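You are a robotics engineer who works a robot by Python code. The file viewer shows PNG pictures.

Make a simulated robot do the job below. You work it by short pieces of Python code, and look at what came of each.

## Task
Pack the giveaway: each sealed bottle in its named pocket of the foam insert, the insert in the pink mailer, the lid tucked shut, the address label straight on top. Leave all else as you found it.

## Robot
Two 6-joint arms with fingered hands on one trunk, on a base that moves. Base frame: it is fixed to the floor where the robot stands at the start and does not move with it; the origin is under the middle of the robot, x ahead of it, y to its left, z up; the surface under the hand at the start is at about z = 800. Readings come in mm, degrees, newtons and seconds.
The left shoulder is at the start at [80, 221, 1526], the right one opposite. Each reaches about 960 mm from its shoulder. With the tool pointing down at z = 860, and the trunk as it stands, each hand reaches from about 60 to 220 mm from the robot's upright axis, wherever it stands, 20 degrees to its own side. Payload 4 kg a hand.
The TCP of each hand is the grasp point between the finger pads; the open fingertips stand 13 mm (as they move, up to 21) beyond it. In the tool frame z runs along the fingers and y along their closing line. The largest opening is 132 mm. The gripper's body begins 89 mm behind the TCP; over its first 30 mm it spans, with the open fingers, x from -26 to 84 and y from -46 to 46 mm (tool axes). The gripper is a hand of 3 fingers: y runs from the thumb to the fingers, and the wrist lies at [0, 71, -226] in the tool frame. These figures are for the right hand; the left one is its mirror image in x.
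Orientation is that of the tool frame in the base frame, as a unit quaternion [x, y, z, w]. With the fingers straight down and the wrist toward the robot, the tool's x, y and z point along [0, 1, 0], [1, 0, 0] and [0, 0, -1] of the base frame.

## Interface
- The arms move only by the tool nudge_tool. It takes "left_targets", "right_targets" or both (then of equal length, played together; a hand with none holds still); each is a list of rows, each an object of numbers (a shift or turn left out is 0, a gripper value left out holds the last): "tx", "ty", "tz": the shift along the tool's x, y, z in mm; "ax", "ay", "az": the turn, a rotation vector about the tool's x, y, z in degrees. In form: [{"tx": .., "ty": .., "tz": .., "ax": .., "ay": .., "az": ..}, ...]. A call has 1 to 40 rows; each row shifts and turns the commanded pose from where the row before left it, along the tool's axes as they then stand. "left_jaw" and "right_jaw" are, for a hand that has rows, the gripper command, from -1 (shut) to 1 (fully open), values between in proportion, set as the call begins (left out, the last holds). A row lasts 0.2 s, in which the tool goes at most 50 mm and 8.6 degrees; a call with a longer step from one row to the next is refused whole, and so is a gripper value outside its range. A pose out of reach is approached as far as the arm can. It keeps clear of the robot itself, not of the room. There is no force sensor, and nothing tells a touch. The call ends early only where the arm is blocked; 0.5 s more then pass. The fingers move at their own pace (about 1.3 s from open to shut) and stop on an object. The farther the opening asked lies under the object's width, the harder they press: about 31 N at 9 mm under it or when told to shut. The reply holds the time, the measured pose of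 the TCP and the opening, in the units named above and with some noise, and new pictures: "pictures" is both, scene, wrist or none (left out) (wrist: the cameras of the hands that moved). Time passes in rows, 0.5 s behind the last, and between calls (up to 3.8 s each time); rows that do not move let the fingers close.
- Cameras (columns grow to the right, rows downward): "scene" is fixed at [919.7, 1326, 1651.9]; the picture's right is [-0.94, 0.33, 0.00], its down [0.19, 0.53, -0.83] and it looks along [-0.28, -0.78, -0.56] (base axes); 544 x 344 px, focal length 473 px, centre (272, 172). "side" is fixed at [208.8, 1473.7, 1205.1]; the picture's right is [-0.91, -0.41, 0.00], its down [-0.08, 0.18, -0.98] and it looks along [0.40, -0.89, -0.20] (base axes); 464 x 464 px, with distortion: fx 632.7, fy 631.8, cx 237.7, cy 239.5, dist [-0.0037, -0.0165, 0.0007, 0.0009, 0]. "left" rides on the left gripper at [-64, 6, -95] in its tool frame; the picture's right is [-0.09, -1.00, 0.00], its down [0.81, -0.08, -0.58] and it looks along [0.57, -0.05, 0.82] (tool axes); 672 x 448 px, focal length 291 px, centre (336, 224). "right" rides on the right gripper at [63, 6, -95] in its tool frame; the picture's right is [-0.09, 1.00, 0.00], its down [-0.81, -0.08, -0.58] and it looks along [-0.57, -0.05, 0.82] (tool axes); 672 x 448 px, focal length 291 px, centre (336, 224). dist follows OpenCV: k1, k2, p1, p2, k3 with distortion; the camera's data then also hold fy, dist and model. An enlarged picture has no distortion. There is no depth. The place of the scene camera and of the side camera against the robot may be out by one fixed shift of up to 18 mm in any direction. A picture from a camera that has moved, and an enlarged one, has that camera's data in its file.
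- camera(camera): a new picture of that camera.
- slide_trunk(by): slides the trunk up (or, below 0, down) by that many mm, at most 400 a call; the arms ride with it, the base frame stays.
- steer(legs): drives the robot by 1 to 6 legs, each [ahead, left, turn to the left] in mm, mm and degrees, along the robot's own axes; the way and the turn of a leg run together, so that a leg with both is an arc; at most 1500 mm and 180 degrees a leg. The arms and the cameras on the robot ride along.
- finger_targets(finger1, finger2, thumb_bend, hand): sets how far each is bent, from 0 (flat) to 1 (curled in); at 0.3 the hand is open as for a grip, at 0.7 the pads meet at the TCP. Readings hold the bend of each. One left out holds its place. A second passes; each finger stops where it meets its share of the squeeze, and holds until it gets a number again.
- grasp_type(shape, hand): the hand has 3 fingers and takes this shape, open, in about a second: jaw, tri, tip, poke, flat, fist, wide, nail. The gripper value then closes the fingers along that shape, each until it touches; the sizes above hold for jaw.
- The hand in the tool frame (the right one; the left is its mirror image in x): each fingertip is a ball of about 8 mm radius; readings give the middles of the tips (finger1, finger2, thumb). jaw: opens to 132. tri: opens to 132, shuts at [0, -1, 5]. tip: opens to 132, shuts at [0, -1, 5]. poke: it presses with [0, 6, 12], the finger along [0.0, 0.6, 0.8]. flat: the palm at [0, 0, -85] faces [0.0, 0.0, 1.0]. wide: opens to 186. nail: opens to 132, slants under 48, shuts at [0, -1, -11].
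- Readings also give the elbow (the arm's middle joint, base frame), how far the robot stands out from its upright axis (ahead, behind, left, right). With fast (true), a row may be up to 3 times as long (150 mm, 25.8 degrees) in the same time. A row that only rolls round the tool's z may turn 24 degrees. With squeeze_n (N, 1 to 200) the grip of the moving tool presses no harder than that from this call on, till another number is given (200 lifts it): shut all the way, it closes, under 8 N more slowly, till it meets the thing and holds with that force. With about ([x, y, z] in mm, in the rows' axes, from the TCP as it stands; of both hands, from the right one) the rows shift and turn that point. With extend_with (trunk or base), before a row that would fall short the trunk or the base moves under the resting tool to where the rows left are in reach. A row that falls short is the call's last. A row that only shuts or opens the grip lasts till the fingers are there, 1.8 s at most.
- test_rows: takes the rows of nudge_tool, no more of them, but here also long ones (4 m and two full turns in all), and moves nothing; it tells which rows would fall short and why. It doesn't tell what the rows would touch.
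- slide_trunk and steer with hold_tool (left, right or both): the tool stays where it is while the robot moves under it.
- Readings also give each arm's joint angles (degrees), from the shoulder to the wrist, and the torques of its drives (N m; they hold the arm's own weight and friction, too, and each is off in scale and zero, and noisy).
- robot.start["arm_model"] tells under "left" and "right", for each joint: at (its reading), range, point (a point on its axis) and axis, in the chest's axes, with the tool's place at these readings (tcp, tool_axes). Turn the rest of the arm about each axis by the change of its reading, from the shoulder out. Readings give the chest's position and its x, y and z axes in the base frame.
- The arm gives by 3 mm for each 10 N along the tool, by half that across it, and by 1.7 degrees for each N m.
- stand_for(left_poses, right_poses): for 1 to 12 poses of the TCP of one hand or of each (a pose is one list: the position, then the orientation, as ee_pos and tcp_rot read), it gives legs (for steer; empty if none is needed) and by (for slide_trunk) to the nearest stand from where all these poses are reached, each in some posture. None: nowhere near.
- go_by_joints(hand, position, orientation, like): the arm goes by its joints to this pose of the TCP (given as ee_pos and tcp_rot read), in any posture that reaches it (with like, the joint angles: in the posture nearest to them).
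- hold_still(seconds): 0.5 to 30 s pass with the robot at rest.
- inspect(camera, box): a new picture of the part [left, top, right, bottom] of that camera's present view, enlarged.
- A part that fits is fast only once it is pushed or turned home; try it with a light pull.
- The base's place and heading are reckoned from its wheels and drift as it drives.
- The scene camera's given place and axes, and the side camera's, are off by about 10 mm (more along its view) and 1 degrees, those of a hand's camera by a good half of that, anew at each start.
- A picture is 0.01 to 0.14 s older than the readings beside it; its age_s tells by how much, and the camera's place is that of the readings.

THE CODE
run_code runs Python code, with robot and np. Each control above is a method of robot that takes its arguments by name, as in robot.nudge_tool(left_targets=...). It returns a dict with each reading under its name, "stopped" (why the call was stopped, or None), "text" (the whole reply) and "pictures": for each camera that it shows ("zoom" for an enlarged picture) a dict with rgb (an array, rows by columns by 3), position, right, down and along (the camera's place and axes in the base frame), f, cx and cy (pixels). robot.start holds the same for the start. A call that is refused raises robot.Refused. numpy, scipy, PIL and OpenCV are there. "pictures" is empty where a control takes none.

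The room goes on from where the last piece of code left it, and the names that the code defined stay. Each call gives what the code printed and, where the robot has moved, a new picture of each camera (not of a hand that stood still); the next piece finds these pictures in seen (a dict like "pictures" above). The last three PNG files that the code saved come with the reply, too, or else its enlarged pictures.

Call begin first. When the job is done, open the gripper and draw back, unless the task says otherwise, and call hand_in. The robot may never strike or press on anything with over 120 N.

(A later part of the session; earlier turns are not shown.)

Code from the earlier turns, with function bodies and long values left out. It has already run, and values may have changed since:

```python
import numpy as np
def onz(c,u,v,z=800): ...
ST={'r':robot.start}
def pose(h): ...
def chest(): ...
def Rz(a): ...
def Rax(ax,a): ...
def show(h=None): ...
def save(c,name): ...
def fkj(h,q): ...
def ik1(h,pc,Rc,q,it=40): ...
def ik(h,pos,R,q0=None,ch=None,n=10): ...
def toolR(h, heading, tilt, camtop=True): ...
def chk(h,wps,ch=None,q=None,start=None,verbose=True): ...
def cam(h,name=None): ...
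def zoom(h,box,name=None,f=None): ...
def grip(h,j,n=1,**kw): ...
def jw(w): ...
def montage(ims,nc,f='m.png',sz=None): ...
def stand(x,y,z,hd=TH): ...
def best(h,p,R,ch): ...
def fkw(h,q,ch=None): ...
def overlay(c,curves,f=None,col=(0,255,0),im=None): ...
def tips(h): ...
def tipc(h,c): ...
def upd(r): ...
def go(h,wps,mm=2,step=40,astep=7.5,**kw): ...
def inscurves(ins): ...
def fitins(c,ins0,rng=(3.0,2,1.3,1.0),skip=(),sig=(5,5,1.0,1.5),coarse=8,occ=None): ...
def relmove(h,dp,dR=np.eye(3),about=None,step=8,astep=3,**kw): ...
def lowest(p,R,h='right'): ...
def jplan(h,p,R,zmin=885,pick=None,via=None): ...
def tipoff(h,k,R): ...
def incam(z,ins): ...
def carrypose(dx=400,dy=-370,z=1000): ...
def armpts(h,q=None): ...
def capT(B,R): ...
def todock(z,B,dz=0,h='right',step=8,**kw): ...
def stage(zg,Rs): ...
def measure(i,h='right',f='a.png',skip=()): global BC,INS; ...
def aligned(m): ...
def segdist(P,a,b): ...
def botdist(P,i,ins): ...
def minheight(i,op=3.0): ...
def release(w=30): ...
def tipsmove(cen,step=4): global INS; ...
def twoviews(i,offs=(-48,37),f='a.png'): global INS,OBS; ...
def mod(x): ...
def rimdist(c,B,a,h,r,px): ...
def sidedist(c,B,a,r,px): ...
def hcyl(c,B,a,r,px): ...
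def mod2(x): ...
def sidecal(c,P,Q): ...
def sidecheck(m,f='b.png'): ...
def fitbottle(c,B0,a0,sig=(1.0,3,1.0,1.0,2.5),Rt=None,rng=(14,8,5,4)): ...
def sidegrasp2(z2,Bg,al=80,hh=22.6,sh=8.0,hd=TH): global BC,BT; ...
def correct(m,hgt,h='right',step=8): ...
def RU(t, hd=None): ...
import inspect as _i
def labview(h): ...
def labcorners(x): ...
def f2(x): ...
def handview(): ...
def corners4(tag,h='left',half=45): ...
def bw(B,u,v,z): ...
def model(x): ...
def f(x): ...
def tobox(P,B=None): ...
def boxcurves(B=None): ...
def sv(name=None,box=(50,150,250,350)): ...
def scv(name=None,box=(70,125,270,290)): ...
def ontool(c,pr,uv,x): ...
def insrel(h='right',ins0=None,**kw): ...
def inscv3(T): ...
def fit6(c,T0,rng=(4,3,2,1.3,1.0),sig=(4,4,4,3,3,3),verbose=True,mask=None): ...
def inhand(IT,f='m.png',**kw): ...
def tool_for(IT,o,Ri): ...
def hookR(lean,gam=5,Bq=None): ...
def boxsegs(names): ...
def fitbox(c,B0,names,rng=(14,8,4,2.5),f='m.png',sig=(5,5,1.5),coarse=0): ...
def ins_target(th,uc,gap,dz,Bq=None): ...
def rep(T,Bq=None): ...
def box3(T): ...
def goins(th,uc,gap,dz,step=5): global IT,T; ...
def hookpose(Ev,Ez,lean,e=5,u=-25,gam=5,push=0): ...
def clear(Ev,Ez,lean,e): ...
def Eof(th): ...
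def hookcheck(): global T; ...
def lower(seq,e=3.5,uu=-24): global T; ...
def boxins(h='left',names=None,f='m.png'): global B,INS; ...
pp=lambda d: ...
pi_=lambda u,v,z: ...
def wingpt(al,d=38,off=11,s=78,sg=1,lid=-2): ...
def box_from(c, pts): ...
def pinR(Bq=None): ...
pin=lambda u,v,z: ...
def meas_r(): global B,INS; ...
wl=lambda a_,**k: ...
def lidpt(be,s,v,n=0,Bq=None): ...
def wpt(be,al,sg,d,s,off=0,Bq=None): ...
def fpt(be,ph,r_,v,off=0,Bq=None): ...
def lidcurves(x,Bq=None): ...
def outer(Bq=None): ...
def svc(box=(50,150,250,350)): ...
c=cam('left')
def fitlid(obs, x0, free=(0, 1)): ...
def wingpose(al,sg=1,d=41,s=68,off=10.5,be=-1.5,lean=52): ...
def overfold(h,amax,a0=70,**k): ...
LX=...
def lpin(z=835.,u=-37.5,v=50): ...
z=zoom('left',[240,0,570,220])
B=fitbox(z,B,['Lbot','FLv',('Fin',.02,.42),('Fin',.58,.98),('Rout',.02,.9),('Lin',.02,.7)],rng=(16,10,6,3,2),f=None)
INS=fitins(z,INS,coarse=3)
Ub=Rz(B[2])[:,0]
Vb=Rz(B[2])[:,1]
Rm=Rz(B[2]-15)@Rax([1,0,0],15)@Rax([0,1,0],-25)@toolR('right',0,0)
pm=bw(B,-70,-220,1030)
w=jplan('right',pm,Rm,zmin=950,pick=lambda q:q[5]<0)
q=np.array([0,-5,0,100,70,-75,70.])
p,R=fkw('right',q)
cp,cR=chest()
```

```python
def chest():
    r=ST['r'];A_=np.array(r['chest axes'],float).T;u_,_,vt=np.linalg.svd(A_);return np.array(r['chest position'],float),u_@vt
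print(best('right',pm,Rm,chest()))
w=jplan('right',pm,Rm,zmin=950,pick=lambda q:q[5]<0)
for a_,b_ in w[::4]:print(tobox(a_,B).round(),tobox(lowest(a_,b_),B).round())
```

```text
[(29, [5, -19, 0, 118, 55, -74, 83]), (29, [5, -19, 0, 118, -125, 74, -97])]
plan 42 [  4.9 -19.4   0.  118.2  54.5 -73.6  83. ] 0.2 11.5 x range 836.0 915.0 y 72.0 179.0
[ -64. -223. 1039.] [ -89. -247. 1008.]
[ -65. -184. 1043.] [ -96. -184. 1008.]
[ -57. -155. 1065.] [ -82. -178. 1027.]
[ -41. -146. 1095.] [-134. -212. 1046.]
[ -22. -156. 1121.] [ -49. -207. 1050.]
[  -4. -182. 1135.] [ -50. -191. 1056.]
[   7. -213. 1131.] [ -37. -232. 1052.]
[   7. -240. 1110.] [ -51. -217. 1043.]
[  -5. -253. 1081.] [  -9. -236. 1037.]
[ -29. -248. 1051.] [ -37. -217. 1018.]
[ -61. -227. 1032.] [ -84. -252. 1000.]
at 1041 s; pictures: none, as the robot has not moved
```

```python
go('right',w,step=45,astep=8.4);show('right')
r=upd(robot.slide_trunk(by=-50))
for k in range(2):r=upd(robot.finger_targets(finger1=0.1,finger2=0.33,thumb_bend=1.0,hand='right'))
for k in range(2):r=upd(robot.finger_targets(finger1=0.2,finger2=0.36,thumb_bend=1.0,hand='left'))
print(r['right_fingertips'],r['left_fingertips']);t2r=np.array(r['right_fingertips'][1]);t2p=np.array(r['left_fingertips'][1])
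def lpin(z=835.,u=-38,v=45):
    R=hookR(8,30);return bw(B,u,v,z)-R@t2p,R
p,R=lpin();print([tobox(p+R@np.array(t),B).round().tolist() for t in [r['left_fingertips'][0],(0,27.6,-25.4),(0,-24,-42),(-28,0,-115),(-84,6,-100),(12,62,-22),(12,55,-52)]])
go('left',[lpin(950,u=-70,v=100),lpin(900,u=-55),lpin(860,u=-45)],step=20,astep=6);upd(robot.hold_still(seconds=0.5))
c=cam('left');INS=fitins(c,INS,coarse=3,sig=(5,5,0.3,1.5));print(tobox(INS[:3],B));overlay(c,inscurves(INS)+boxcurves(B)[1:2]+tipc('left',c),'m.png');print(ST['r']['left_joint torques'])
```

```text
right [ 837.8  105.1 1033.4] z [0.463, 0.12, -0.878] y [-0.236, -0.939, -0.252] w 48.1 q [4.8, -19.8, 0.0, 119.1, 54.1, -73.6, 83.4]
[[11.6, 94.1, -5.8], [-12.8, 69.4, 5.5], [-0.7, 26.4, -25.7]] [[-11.1, 85.0, 0.7], [12.4, 64.7, 5.6], [-0.3, 28.9, -26.4]]
[[-20.0, 67.0, 848.0], [-43.0, 13.0, 873.0], [-51.0, -36.0, 894.0], [-63.0, -2.0, 967.0], [-7.0, 6.0, 981.0], [-51.0, 46.0, 859.0], [-66.0, 42.0, 886.0]]
left hand would fall short: row 4, 5, 6, 7, 8, 9, 10, 11, 12 (row 4: the arm would meet the robot's body; short by 4.0 mm and 0.0 degrees; another posture of the arm reaches the last pose; with extend_with the robot looks for a place from which the rows are in reach)
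left fingertips at the last pose, as now bent (base frame): [[873.0, 393.0, 873.0], [855.0, 370.0, 860.0], [851.0, 339.0, 898.0]]
  wp [838.6 361.6 969.9] q [ -4.4 -25.    0.  120.9  46.  -62.7  82.9] err 0.1 margin 18.1
  wp [854.8 307.  919.9] q [-16.2 -19.7   0.  108.9  43.  -49.7  87.3] err 0.1 margin 18.1
  wp [864.8 307.2 879.9] q [-15.3 -17.3   0.  100.3  47.4 -46.   80.6] err 0.1 margin 18.1
Traceback (most recent call last):
  File "code203", line 10, in <module>
    go('left',[lpin(950,u=-70,v=100),lpin(900,u=-55),lpin(860,u=-45)],step=20,astep=6);upd(robot.hold_still(seconds=0.5))
    ~~^^^^^^^^^^^^^^^^^^^^^^^^^^^^^^^^^^^^^^^^^^^^^^^^^^^^^^^^^^^^^^^^^^^^^^^^^^^^^^^^
  File "code36", line 7, in go
    print(t);chk(h,wps);raise RuntimeError('path check failed')
                        ^^^^^^^^^^^^^^^^^^^^^^^^^^^^^^^^^^^^^^^
RuntimeError: path check failed
at 1055 s; pictures: scene, right, left, side
```

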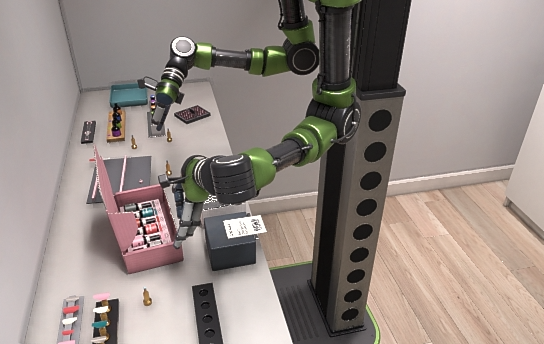

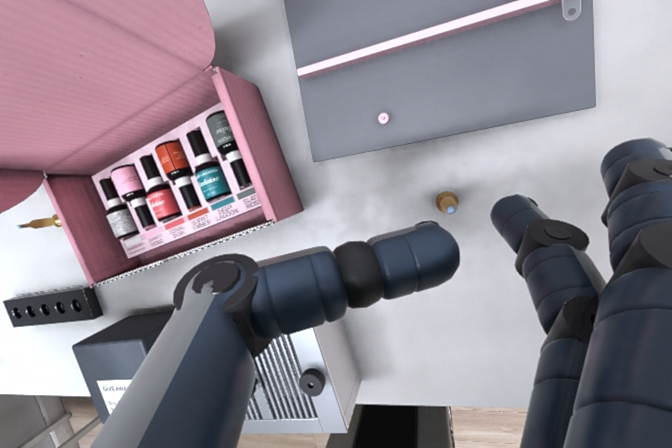

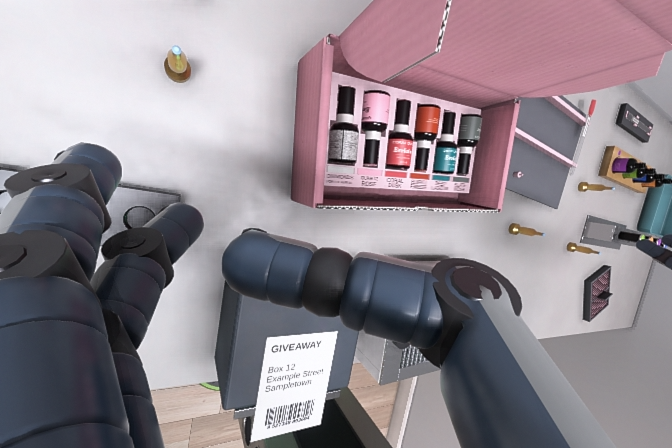

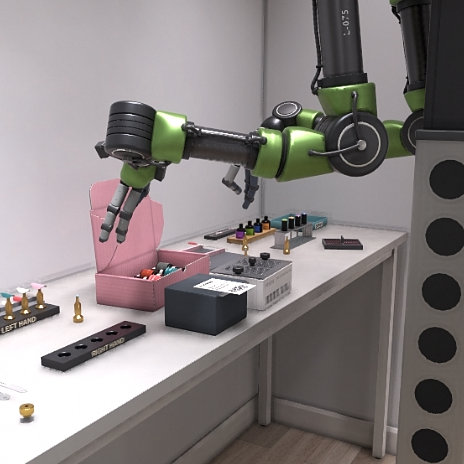

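```python
pr0,Rr0=wingpose(0,-1,off=25,be=-6)
go('right',[(pr0-Vb*60-Ub*90+[0,0,15],Rr0),(pr0-Vb*55,Rr0),(pr0,Rr0)],step=25,astep=6);show('right')
def lpin(z=835.,u=-38,v=45):
    R=hookR(8,20);return bw(B,u,v,z)-R@t2p,R
p,R=lpin();print([tobox(p+R@np.array(t),B).round().tolist() for t in [r['left_fingertips'][0],(0,27.6,-25.4),(0,-24,-42),(-28,0,-115),(-84,6,-100),(12,62,-22),(12,55,-52)]])
go('left',[lpin(925,u=-50,v=110),lpin(900,u=-45),lpin(860,u=-40)],step=20,astep=6);upd(robot.hold_still(seconds=0.5))
c=cam('left');INS=fitins(c,INS,coarse=3,sig=(5,5,0.3,1.5));print(tobox(INS[:3],B));overlay(c,inscurves(INS)+boxcurves(B)[1:2]+tipc('left',c),'m.png');print(ST['r']['left_joint torques'])
```

```text
right [1014.3  209.5  989.7] z [-0.012, 0.79, -0.613] y [0.016, -0.613, -0.79] w 56.7 q [1.5, 34.9, 0.0, 35.3, 89.0, -98.8, 69.8]
[[-18.0, 67.0, 845.0], [-37.0, 13.0, 873.0], [-43.0, -36.0, 896.0], [-41.0, -1.0, 970.0], [16.0, 5.0, 974.0], [-47.0, 46.0, 861.0], [-57.0, 43.0, 890.0]]
insert [905.2, 324.01, 827.2, 1.7] n 200 med res 0.2
[  3.7  -1.6 827.2]
[-0.01, 6.64, 0.64, 7.15, 0.36, 0.32, -0.07]
at 1063 s; pictures: scene, right, left, side, m.png
```

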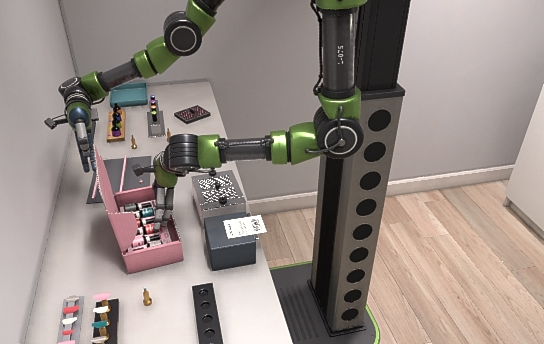

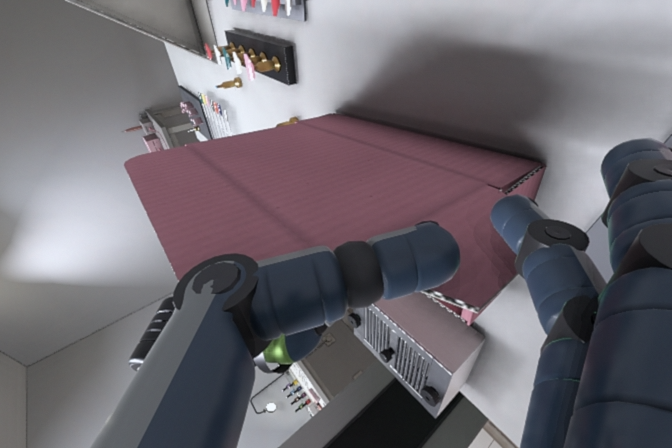

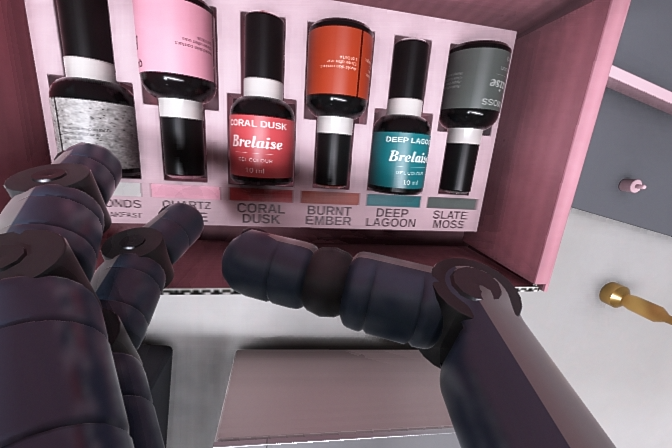

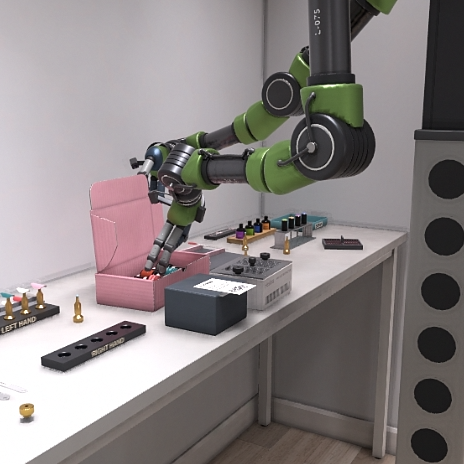

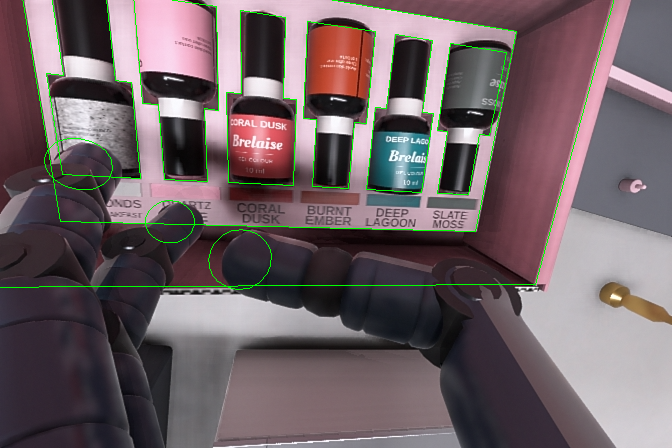

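```python
go('left',[lpin(838,u=-38.5)],step=5,squeeze_n=30);base=ST['r']['left_joint torques'][3];print(base)
for k in range(7):
    relmove('left',np.array([0,0,-1.3]),step=3);tq=ST['r']['left_joint torques'];print(tq[3],ST['r']['left_fingertips'][1],tobox(tips('left')[1],B).round(1))
    if base-tq[3]>3.6:break
go('right',[wingpose(a_,-1,be=-3) for a_ in (-10,0,15,30,45,60,75,90)],step=5);upd(robot.hold_still(seconds=0.5))
c=cam('right');overlay(c,lidcurves([-4,90,90,0])+outer()[:1],'m.png');save(scv(),'s.png');print(ST['r']['left_joint torques'])
```

```text
7.04
6.75 [12.4, 64.7, 5.6] [-41.   43.9 834.7]
6.78 [12.4, 64.7, 5.6] [-41.   43.7 834.7]
5.2 [12.4, 64.7, 5.6] [-41.   44.  834.7]
4.51 [12.4, 64.7, 5.6] [-38.9  44.5 835.1]
4.03 [12.4, 64.7, 5.6] [-39.   44.4 835.1]
2.07 [12.4, 64.7, 5.6] [-39.8  42.8 835.3]
[0.84, 3.19, 0.9, 1.59, 0.14, 0.06, 0.19]
at 1074 s; pictures: scene, right, left, side, m.png, s.png
```

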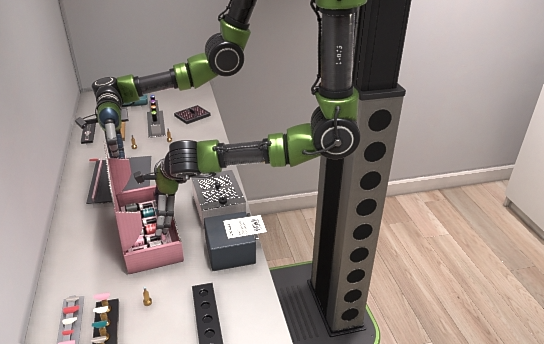

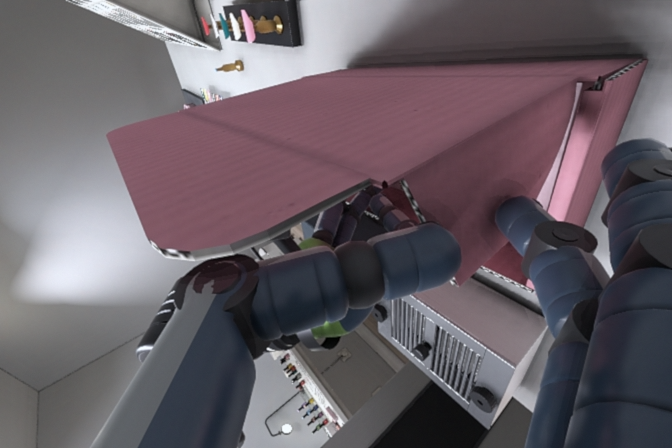

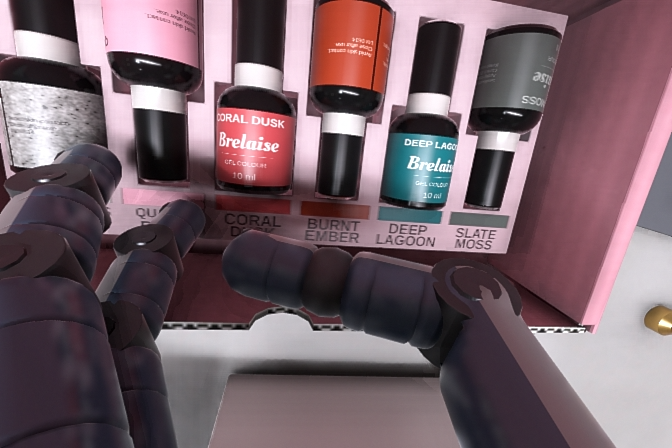

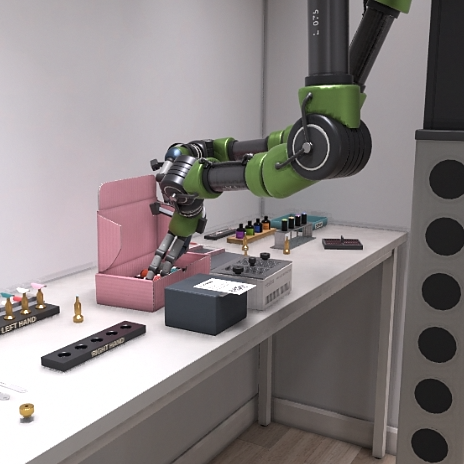

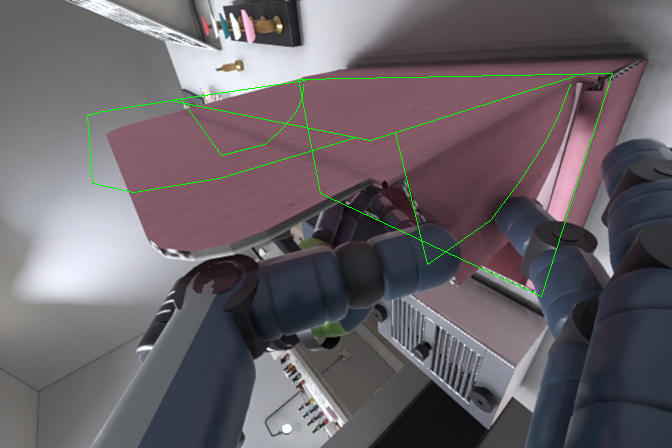

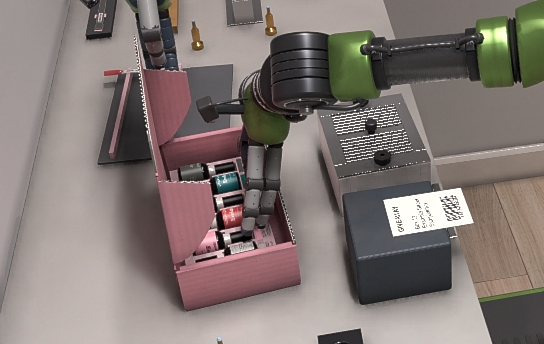

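```python
go('right',[wingpose(a_,-1,be=-1.5) for a_ in (95,105,115,125,135)],step=5,astep=3);upd(robot.hold_still(seconds=0.5));i1=cam('right')
go('right',[wingpose(a_,-1,be=-1.5) for a_ in (125,115,105,95,85,75)]+[wingpose(65,-1,be=-1.5,off=22)],step=6,astep=3.5);upd(robot.hold_still(seconds=1));i2=cam('right')
montage([overlay(i1,lidcurves([-6,90,135,0])[::2]),overlay(i2,lidcurves([-5,90,90,0])[::2]+outer()[:1])],2,'s.png');save(scv(),'m.png')
```

```text
at 1085 s; pictures: scene, right, side, s.png, m.png
```

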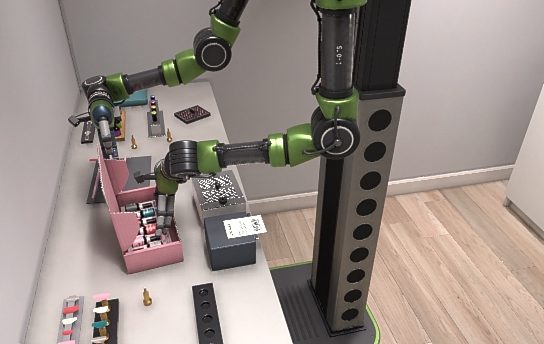

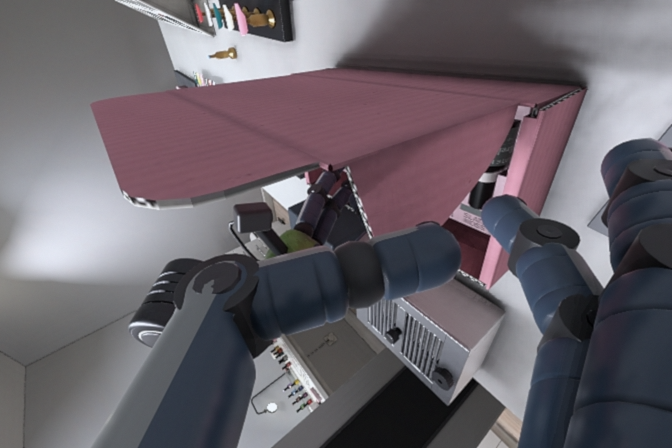

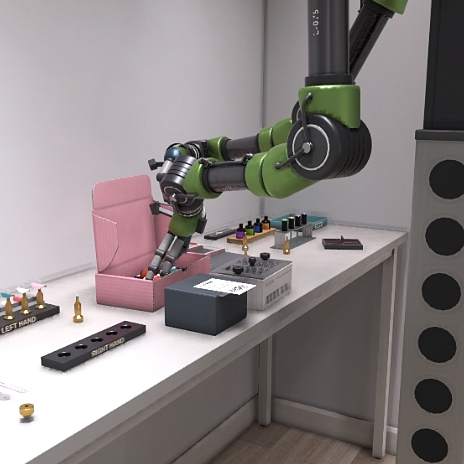

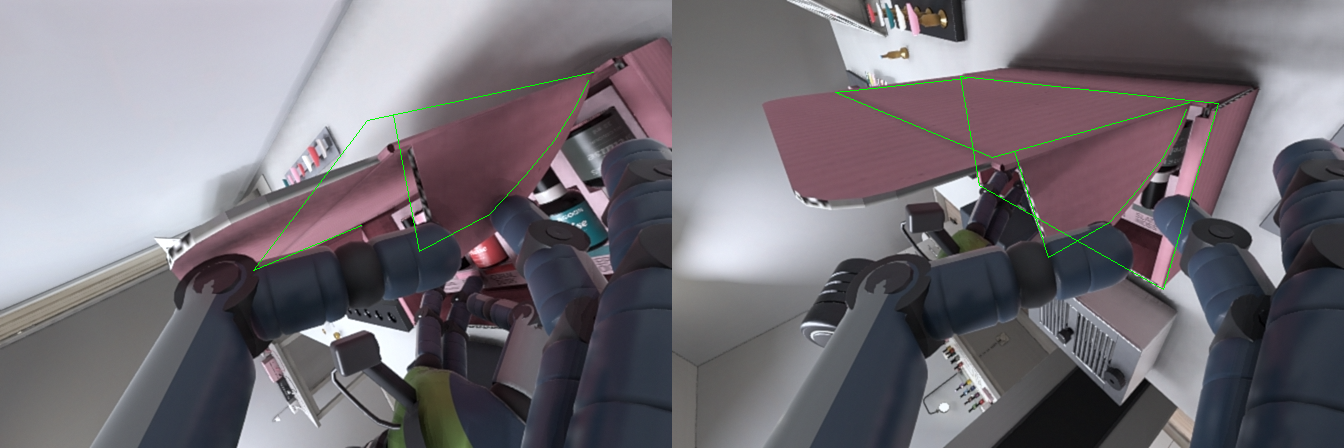

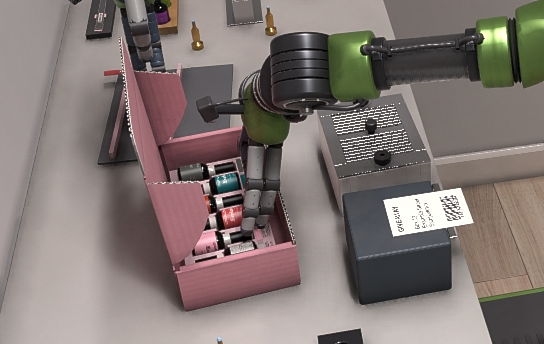

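```python
relmove('left',np.array([0,0,10.]),step=2.5)
go('left',[lpin(905,u=-45),lpin(940,u=-55,v=150),(bw(B,-45,215,1000),hookR(20,25))],step=20,astep=6)
p,R=pose('right');go('right',[(p-Vb*50+[0,0,10],R),(bw(B,-50,-200,1000),Rz(B[2])@Rax([1,0,0],20)@Rax([0,1,0],-25)@toolR('right',0,0))],step=25,astep=6)
def RT(t):return RU(t,B[2])
for bx,by,cz in [(408,285,1585),(330,330,1585),(330,400,1585),(300,480,1585),(330,400,1520)]:
    ch=stand(bx,by,cz,-5.6);print(bx,by,cz)
    for be,ph,t in [(-4,0,20),(-4,0,30),(-4,50,55),(-4,100,85)]:print('   A',ph,t,best('right',fpt(be,ph,42,0),RT(t),ch)[:1])
    for t in (55,30):print('   C',t,best('right',bw(B,-45,0,900),RT(t),ch)[:1])
    Rk_=hookR(35,0);print('   back',best('left',bw(B,76,25,845)-Rk_@[12,69,5],Rk_,ch)[:1])
```

```text
408 285 1585
   A 0 20 [(3, [-34, 31, 0, 63, 10, -112, 29])]
   A 0 30 [(9, [-36, 24, 0, 73, 5, -106, 30])]
   A 50 55 [(32, [-44, 7, 0, 88, -9, -83, 37])]
   A 100 85 [(55, [-52, 1, 0, 72, -43, -47, 68])]
   C 55 [(50, [-53, 0, 0, 75, -12, -65, 50])]
   C 30 [(26, [-44, 9, 0, 72, 6, -89, 36])]
   back []
330 330 1585
   A 0 20 [(11, [-27, 43, 0, 41, 7, -104, 20])]
   A 0 30 [(14, [-28, 34, 0, 57, 4, -101, 22])]
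   A 50 55 [(35, [-34, 14, 0, 79, -7, -80, 27])]
   A 100 85 [(64, [-39, 6, 0, 66, -37, -39, 55])]
   C 55 [(53, [-40, 5, 0, 69, -9, -62, 36])]
   C 30 [(28, [-33, 17, 0, 62, 4, -87, 26])]
   back []
330 400 1585
   A 0 20 [(6, [-20, 38, 0, 52, 5, -109, 14])]
   A 0 30 [(11, [-21, 29, 0, 65, 3, -104, 15])]
   A 50 55 [(35, [-26, 9, 0, 85, -5, -80, 19])]
   A 100 85 [(67, [-30, 1, 0, 73, -29, -35, 42])]
   C 55 [(53, [-30, -1, 0, 76, -7, -62, 26])]
   C 30 [(25, [-25, 11, 0, 69, 3, -90, 18])]
   back []
300 480 1585
   A 0 20 [(9, [-12, 41, 0, 45, 2, -106, 6])]
   A 0 30 [(12, [-13, 32, 0, 60, 1, -103, 6])]
   A 50 55 [(36, [-15, 10, 0, 83, -2, -79, 8])]
   A 100 85 [(67, [-16, 1, 0, 72, -14, -30, 19])]
   C 55 [(54, [-16, 0, 0, 75, -3, -61, 11])]
   C 30 [(25, [-15, 13, 0, 66, 1, -90, 8])]
   back []
330 400 1520
   A 0 20 []
   A 0 30 [(1, [-21, 30, 0, 75, 3, -114, 16])]
   A 50 55 [(24, [-26, 10, 0, 95, -5, -91, 18])]
   A 100 85 [(59, [-30, -2, 0, 88, -23, -45, 34])]
   C 55 [(42, [-30, -3, 0, 90, -6, -73, 24])]
   C 30 [(14, [-25, 10, 0, 82, 3, -101, 19])]
   back []
at 1093 s; pictures: scene, right, left, side
```

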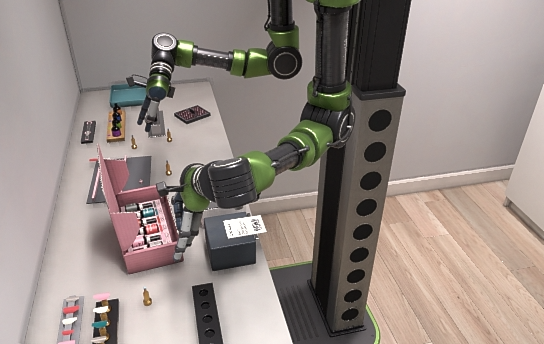

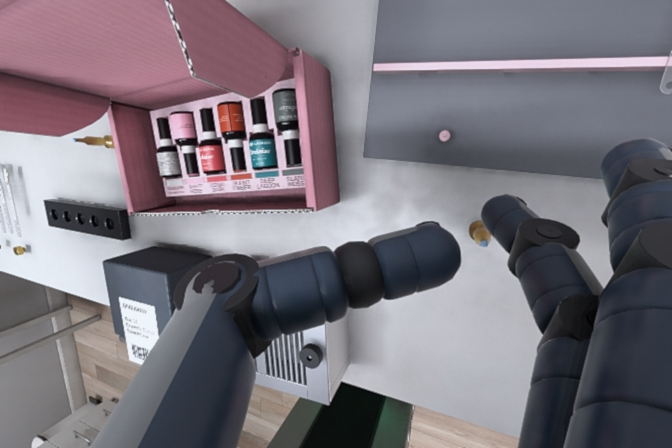

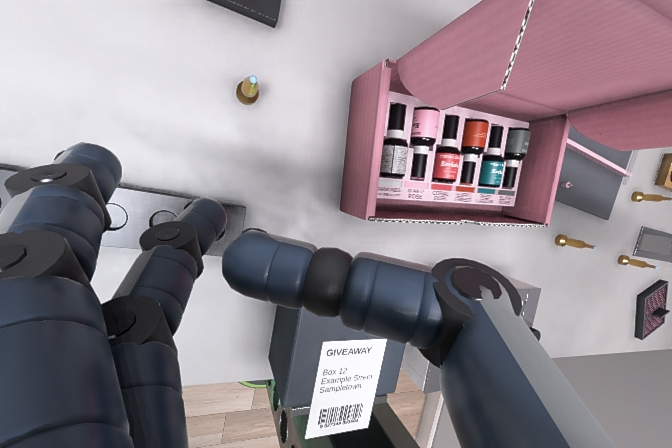

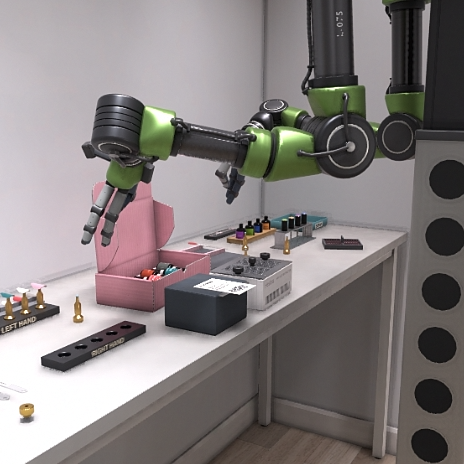

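```python
r=upd(robot.slide_trunk(by=1585-chest()[0][2]));print(chest()[0])
r=upd(robot.grasp_type(shape='jaw',hand='right'))
go('left',[(bw(B,-45,270,1030),hookR(20,25))],step=25)
be=-4.
p1=bw(B,-40,-110,1075);p2=fpt(be,0,42,0)+[0,0,38]
w=[(p1,Rz(B[2]+45)@Rax([1,0,0],0)@toolR('right',0,0)),(p2-Ub*30,RT(40)),(p2,RT(32))]
w[0]=(p1,Rax(Vb,-35)@toolR('right',B[2]+45,0))
print(chk('right',w))
go('right',w,step=25,astep=7,jaw=jw(30));upd(robot.hold_still(seconds=0.5))
c=cam('right');zs=svc();montage([overlay(c,lidcurves([be,90,90,0])+tipc('right',c)),overlay(zs,lidcurves([be,90,90,0])+outer()+tipc('right',zs))],2,'m.png')
```

```text
[ 411.7  285.6 1581.5]
  wp [ 863.8  214.7 1075. ] q [-24.6  -6.5   0.  116.9  24.6 -97.   60. ] err 0.0 margin 18.0
  wp [ 949.1  326.5 1072.4] q [ -40.1   15.6    0.    90.7    0.  -106.4   33.1] err 0.0 margin 8.6
  wp [ 979.1  327.2 1072.4] q [ -36.4   24.     0.    79.9    4.2 -111.    30.7] err 0.0 margin 4.0
(array([ -36.4,   24. ,    0. ,   79.9,    4.2, -111. ,   30.7]), np.float64(0.006717682636507746), np.float64(3.968446019117991))
at 1102 s; pictures: scene, right, left, side, m.png
```

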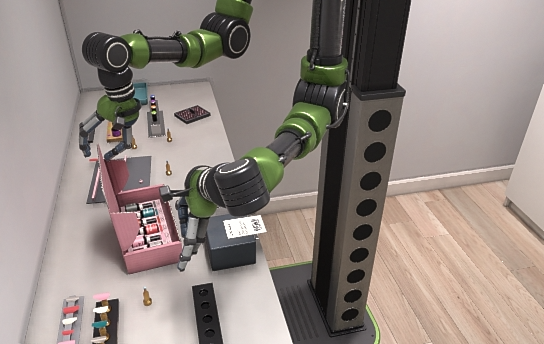

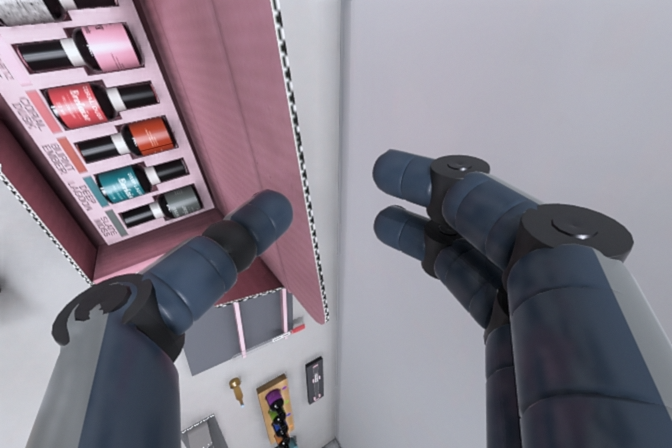

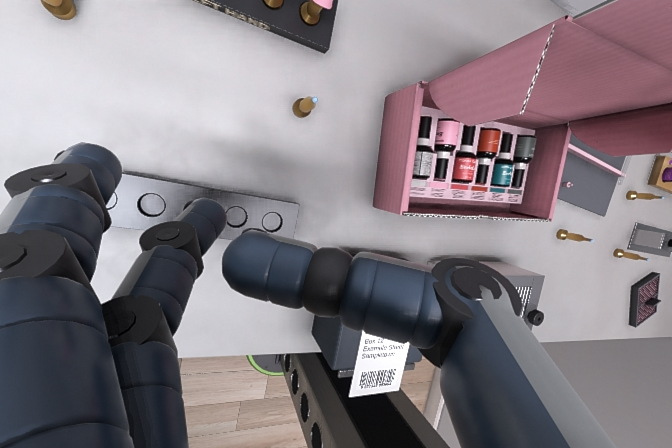

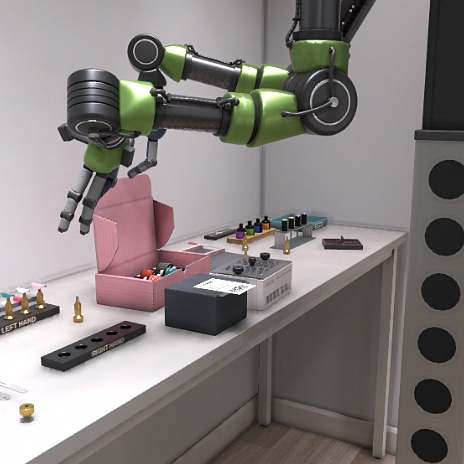

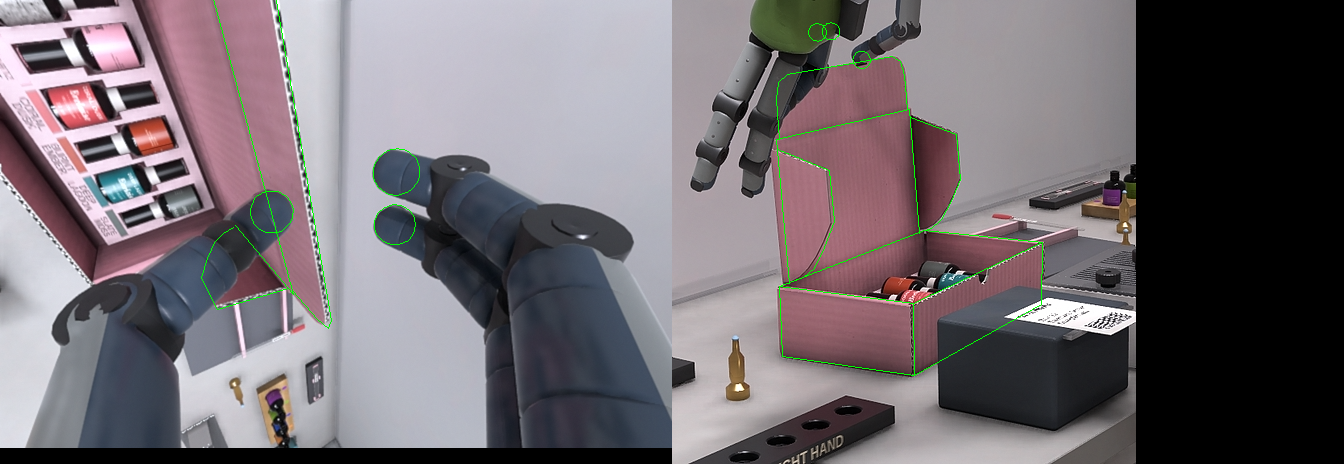

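```python
def flappose(ph,t,r_=41,off=-2.0,be=-4.):return fpt(be,ph,r_,0,off),RT(t)
go('right',[flappose(0,31)],step=8);r=grip('right',-1,squeeze_n=16);print(r['right_grip_width'])
go('right',[flappose(8,39,40),flappose(20,49,39.5),flappose(35,60,39.5),flappose(50,70,39.5)],step=4,astep=3);upd(robot.hold_still(seconds=0.5));print(ST['r']['right_grip_width'])
c=cam('right');zs=svc();montage([overlay(c,lidcurves([be,90,90,50])+outer()[:1]),overlay(zs,lidcurves([be,90,90,50])+outer())],2,'m.png')
```

```text
3.5
2.8
at 1109 s; pictures: scene, right, side, m.png
```

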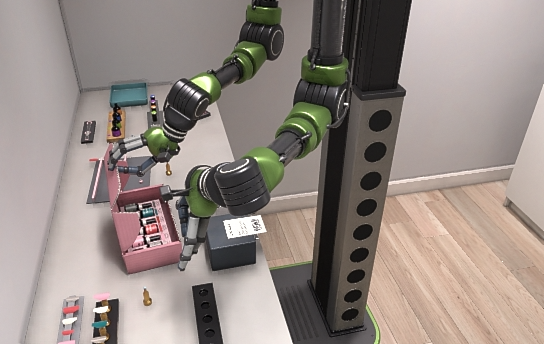

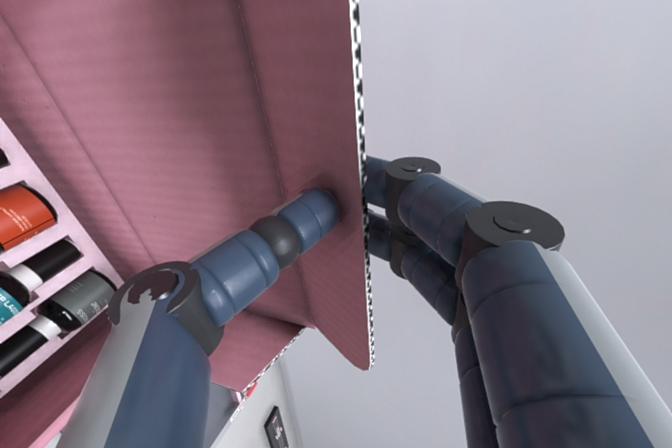

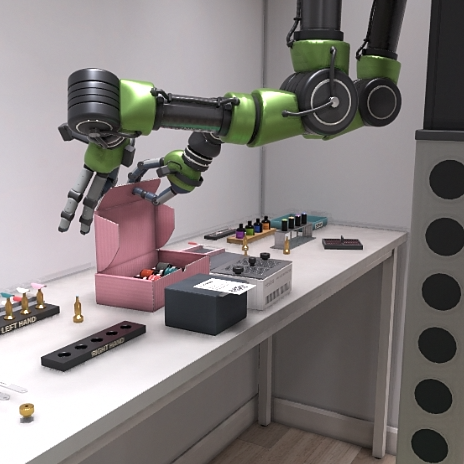

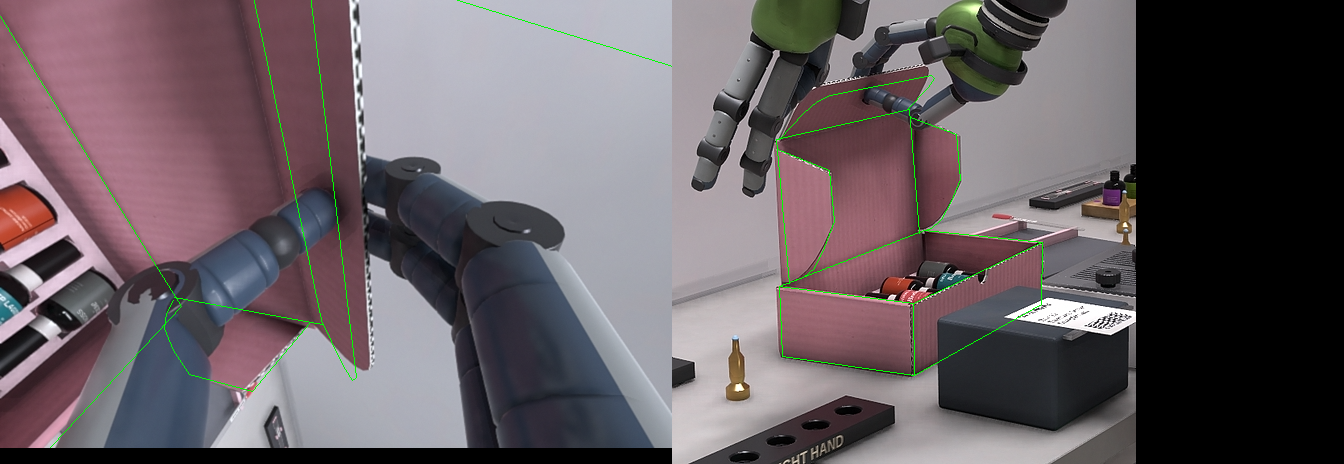

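```python
go('right',[flappose(65,79,39.5),flappose(80,87,39.5),flappose(95,92,39.5),flappose(104,95,39.5)],step=4,astep=3);upd(robot.hold_still(seconds=0.5));print(ST['r']['right_grip_width'],ST['r']['right_fingertips'])
c=cam('right');zs=svc();montage([overlay(c,lidcurves([be,90,90,95])[::3]),overlay(zs,lidcurves([be,90,90,95])+outer())],2,'m.png')
```

```text
1.7 [[11.4, 5.6, 5.1], [-11.6, 5.7, 2.4], [0.1, -9.2, 3.6]]
at 1113 s; pictures: scene, right, side, m.png
```

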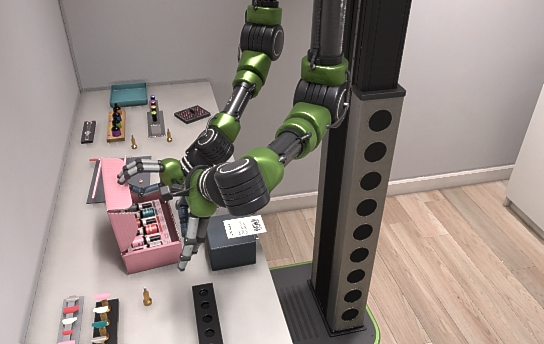

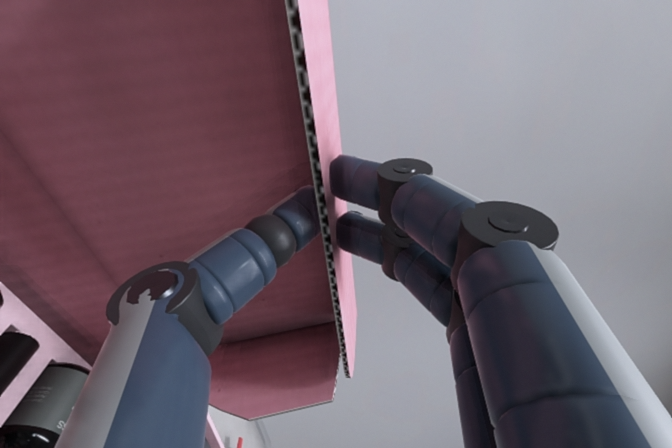

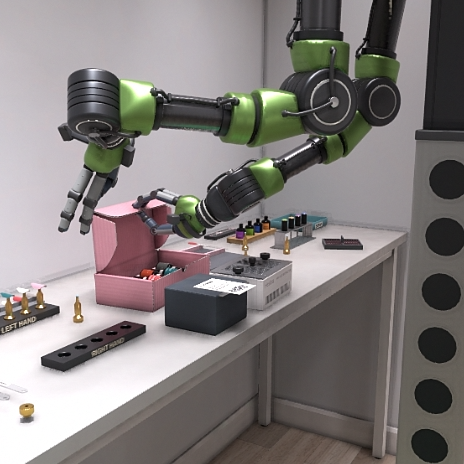

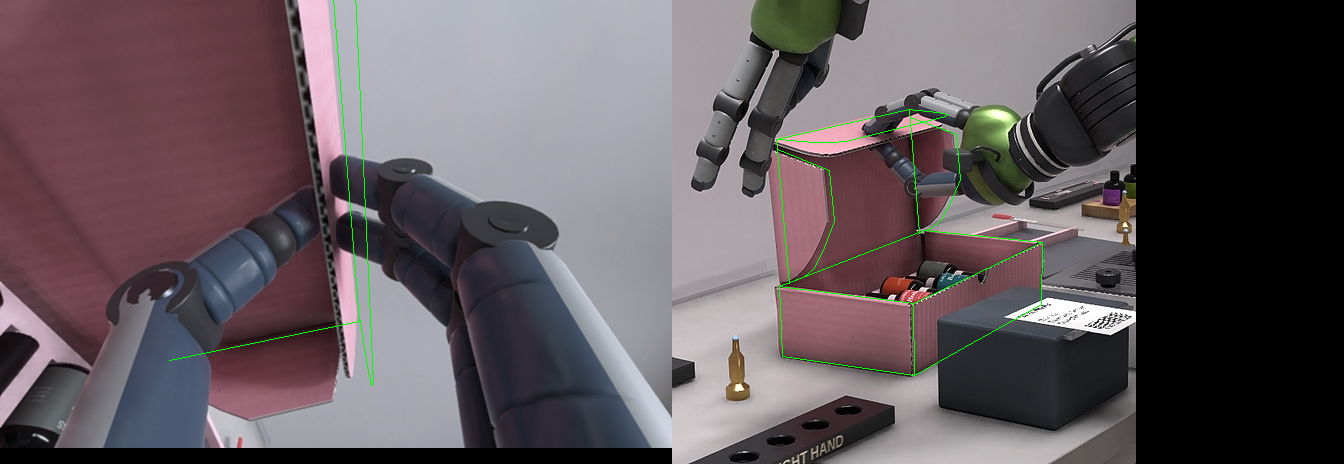

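```python
go('right',[flappose(90,90,39.5),flappose(72,80,39.5)],step=4,astep=3)
grip('right',jw(30));p,R=pose('right');go('right',[(p-R[:,2]*45,R)],step=8);upd(robot.hold_still(seconds=0.5))
c=cam('right');zs=svc();montage([overlay(c,lidcurves([be,90,90,67])[::3]),overlay(zs,lidcurves([be,90,90,67])+outer())],2,'m.png')
cl=cam('left');overlay(cl,lidcurves([be,90,90,67])+outer(),'z.png')
```

```text
at 1118 s; pictures: scene, right, side, m.png, z.png
```

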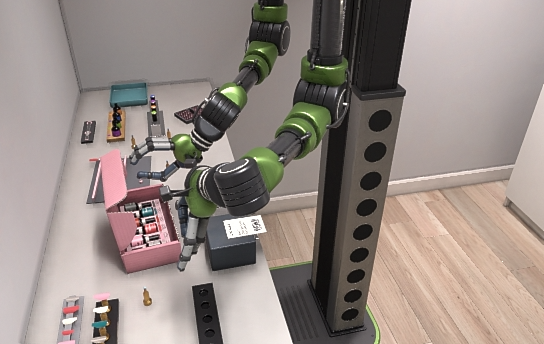

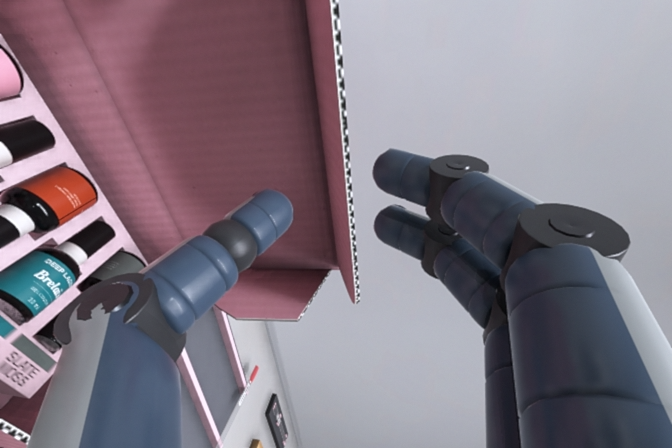

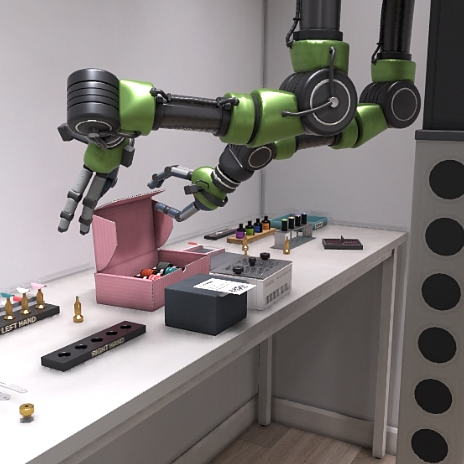

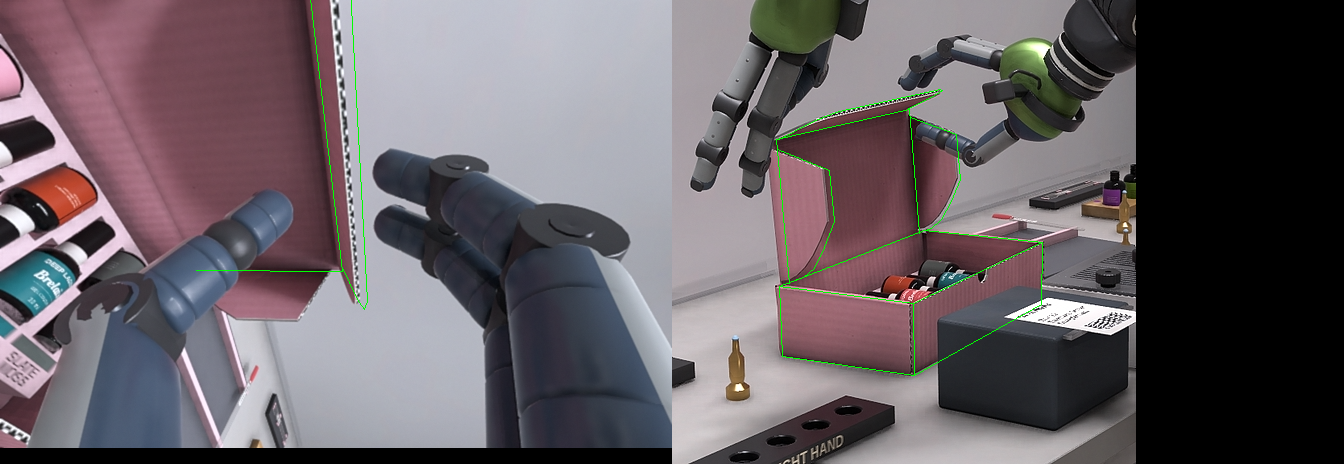

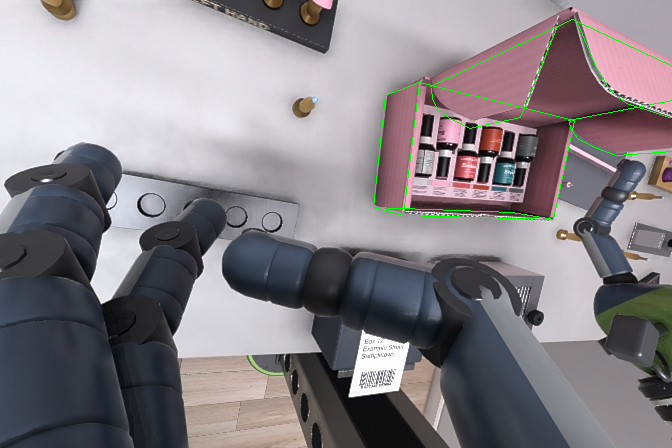

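```python
z=zoom('left',[360,70,600,230]);save(z,'z.png')
B=fitbox(z,B+[2,0,0],['Lbot','FLv',('Fin',.02,.42),('Fin',.58,.98),('Rout',.02,.6),('Lin',.02,.7)],rng=(10,6,3,2),f=None);Ub=Rz(B[2])[:,0];Vb=Rz(B[2])[:,1]
INS=fitins(z,INS,coarse=4);print(tobox(INS[:3],B));overlay(z,outer()+lidcurves([-4,90,90,69])+inscurves(INS)[:1],'m.png')
for bx,by,cz in [(411,285,1581),(411,285,1500),(400,230,1520),(400,450,1520),(400,500,1560)]:
    ch=stand(bx,by,cz,-5.6);print(bx,by,cz)
    for hd,tl in [(90,-35),(90,-25),(-90,35),(-90,55)]:print('  ',hd,tl,best('left',bw(B,0,110,842),toolR('left',B[2]+hd,tl),ch)[:2])
    print('   RU',best('right',bw(B,-45,0,900),RT(30),ch)[:1])
```

```text
box [901.63, 324.73, 0.24] n 127 med px 0.25
insert [906.8, 324.4, 828.08, 0.82] n 160 med res 0.18
[  5.2  -0.3 828.1]
411 285 1581
   90 -35 [(43, [17, -1, 0, 66, -121, 41, -37]), (29, [17, -1, 0, 66, 59, -41, 143])]
   90 -25 [(26, [11, -4, 0, 72, -138, 35, -24]), (16, [11, -4, 0, 72, 42, -35, 156])]
   -90 35 []
   -90 55 []
   RU [(25, [-44, 9, 0, 73, 6, -90, 38])]
411 285 1500
   90 -35 [(31, [17, -7, 0, 86, -133, 50, -20]), (12, [17, -7, 0, 86, 47, -50, 160])]
   90 -25 [(16, [11, -8, 0, 91, -148, 47, -11]), (3, [11, -8, 0, 91, 32, -47, 169])]
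   -90 35 []
   -90 55 []
   RU [(11, [-44, 7, 0, 89, 6, -104, 39])]
400 230 1520
   90 -35 [(36, [26, -2, 0, 78, -128, 54, -30]), (22, [26, -2, 0, 78, 52, -54, 150])]
   90 -25 [(23, [20, -4, 0, 84, -141, 49, -23]), (15, [20, -4, 0, 84, 39, -49, 157])]
   -90 35 []
   -90 55 []
   RU [(17, [-48, 14, 0, 76, 7, -98, 43])]
400 450 1520
   90 -35 [(12, [-11, -3, 0, 79, -152, 29, 12]), (3, [-11, -3, 0, 79, 28, -29, -169])]
   90 -25 [(20, [-16, -2, 0, 82, 6, -34, -152])]
   -90 35 [(9, [-6, 22, 0, 46, 36, -106, -3])]
   -90 55 []
   RU [(11, [-22, -3, 0, 97, 3, -104, 16])]
400 500 1560
   90 -35 [(11, [-19, 3, 0, 65, 24, -19, -161]), (8, [-19, 3, 0, 65, -156, 19, 19])]
   90 -25 [(34, [-24, 4, 0, 68, -4, -26, -138])]
   -90 35 []
   -90 55 []
   RU [(18, [-14, -4, 0, 92, 1, -97, 8])]
at 1118 s; pictures: z.png, m.png
```

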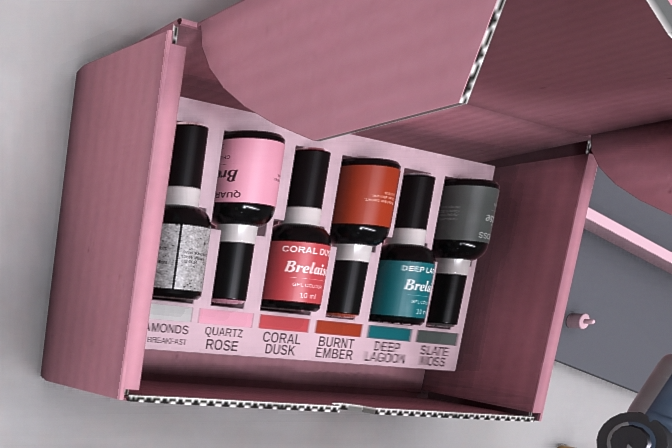

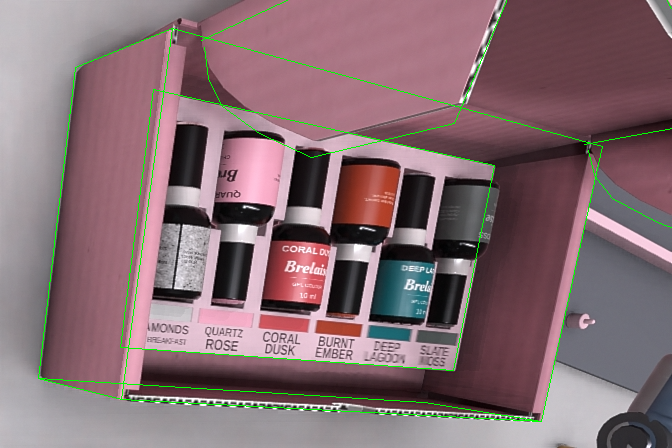

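```python
cl=cam('left');print('printer back edge',[tobox(onz(cl,*q,874),B).round() for q in [(330,300),(400,305)]])
r=upd(robot.grasp_type(shape='wide',hand='left'));print(r['left_grip_width'],r['left_fingertips'])
Rh=toolR('left',B[2]+90,-35);ph=bw(B,0,110,845)
w=[(bw(B,-30,250,1000),Rax(Ub,-25)@toolR('left',B[2]+45,0)),(ph-Rh[:,2]*110,Rh)]
go('left',w,step=25,astep=7,jaw=float(152/93-1));upd(robot.hold_still(seconds=0.5));print(ST['r']['left_grip_width'],ST['r']['left_fingertips']);show('left')
cl=cam('left');overlay(cl,outer()+lidcurves([-4,90,90,69])+tipc('left',cl),'m.png')
```

```text
printer back edge [array([-156.,  208.,  874.]), array([-169.,  123.,  874.])]
184.4 [[-12.3, 101.9, -12.4], [12.3, 102.2, -12.6], [-0.7, -100.0, -11.6]]
153.6 [[-12.5, 83.3, 0.2], [11.8, 84.0, -0.9], [-0.2, -85.6, -2.2]]
left [901.  494.7 932. ] z [0.001, -0.571, -0.821] y [-1.0, -0.0, -0.001] w 153.6 q [27.5, -4.5, 0.0, 86.3, 49.1, -58.4, 153.3]
at 1123 s; pictures: scene, left, side, m.png
```

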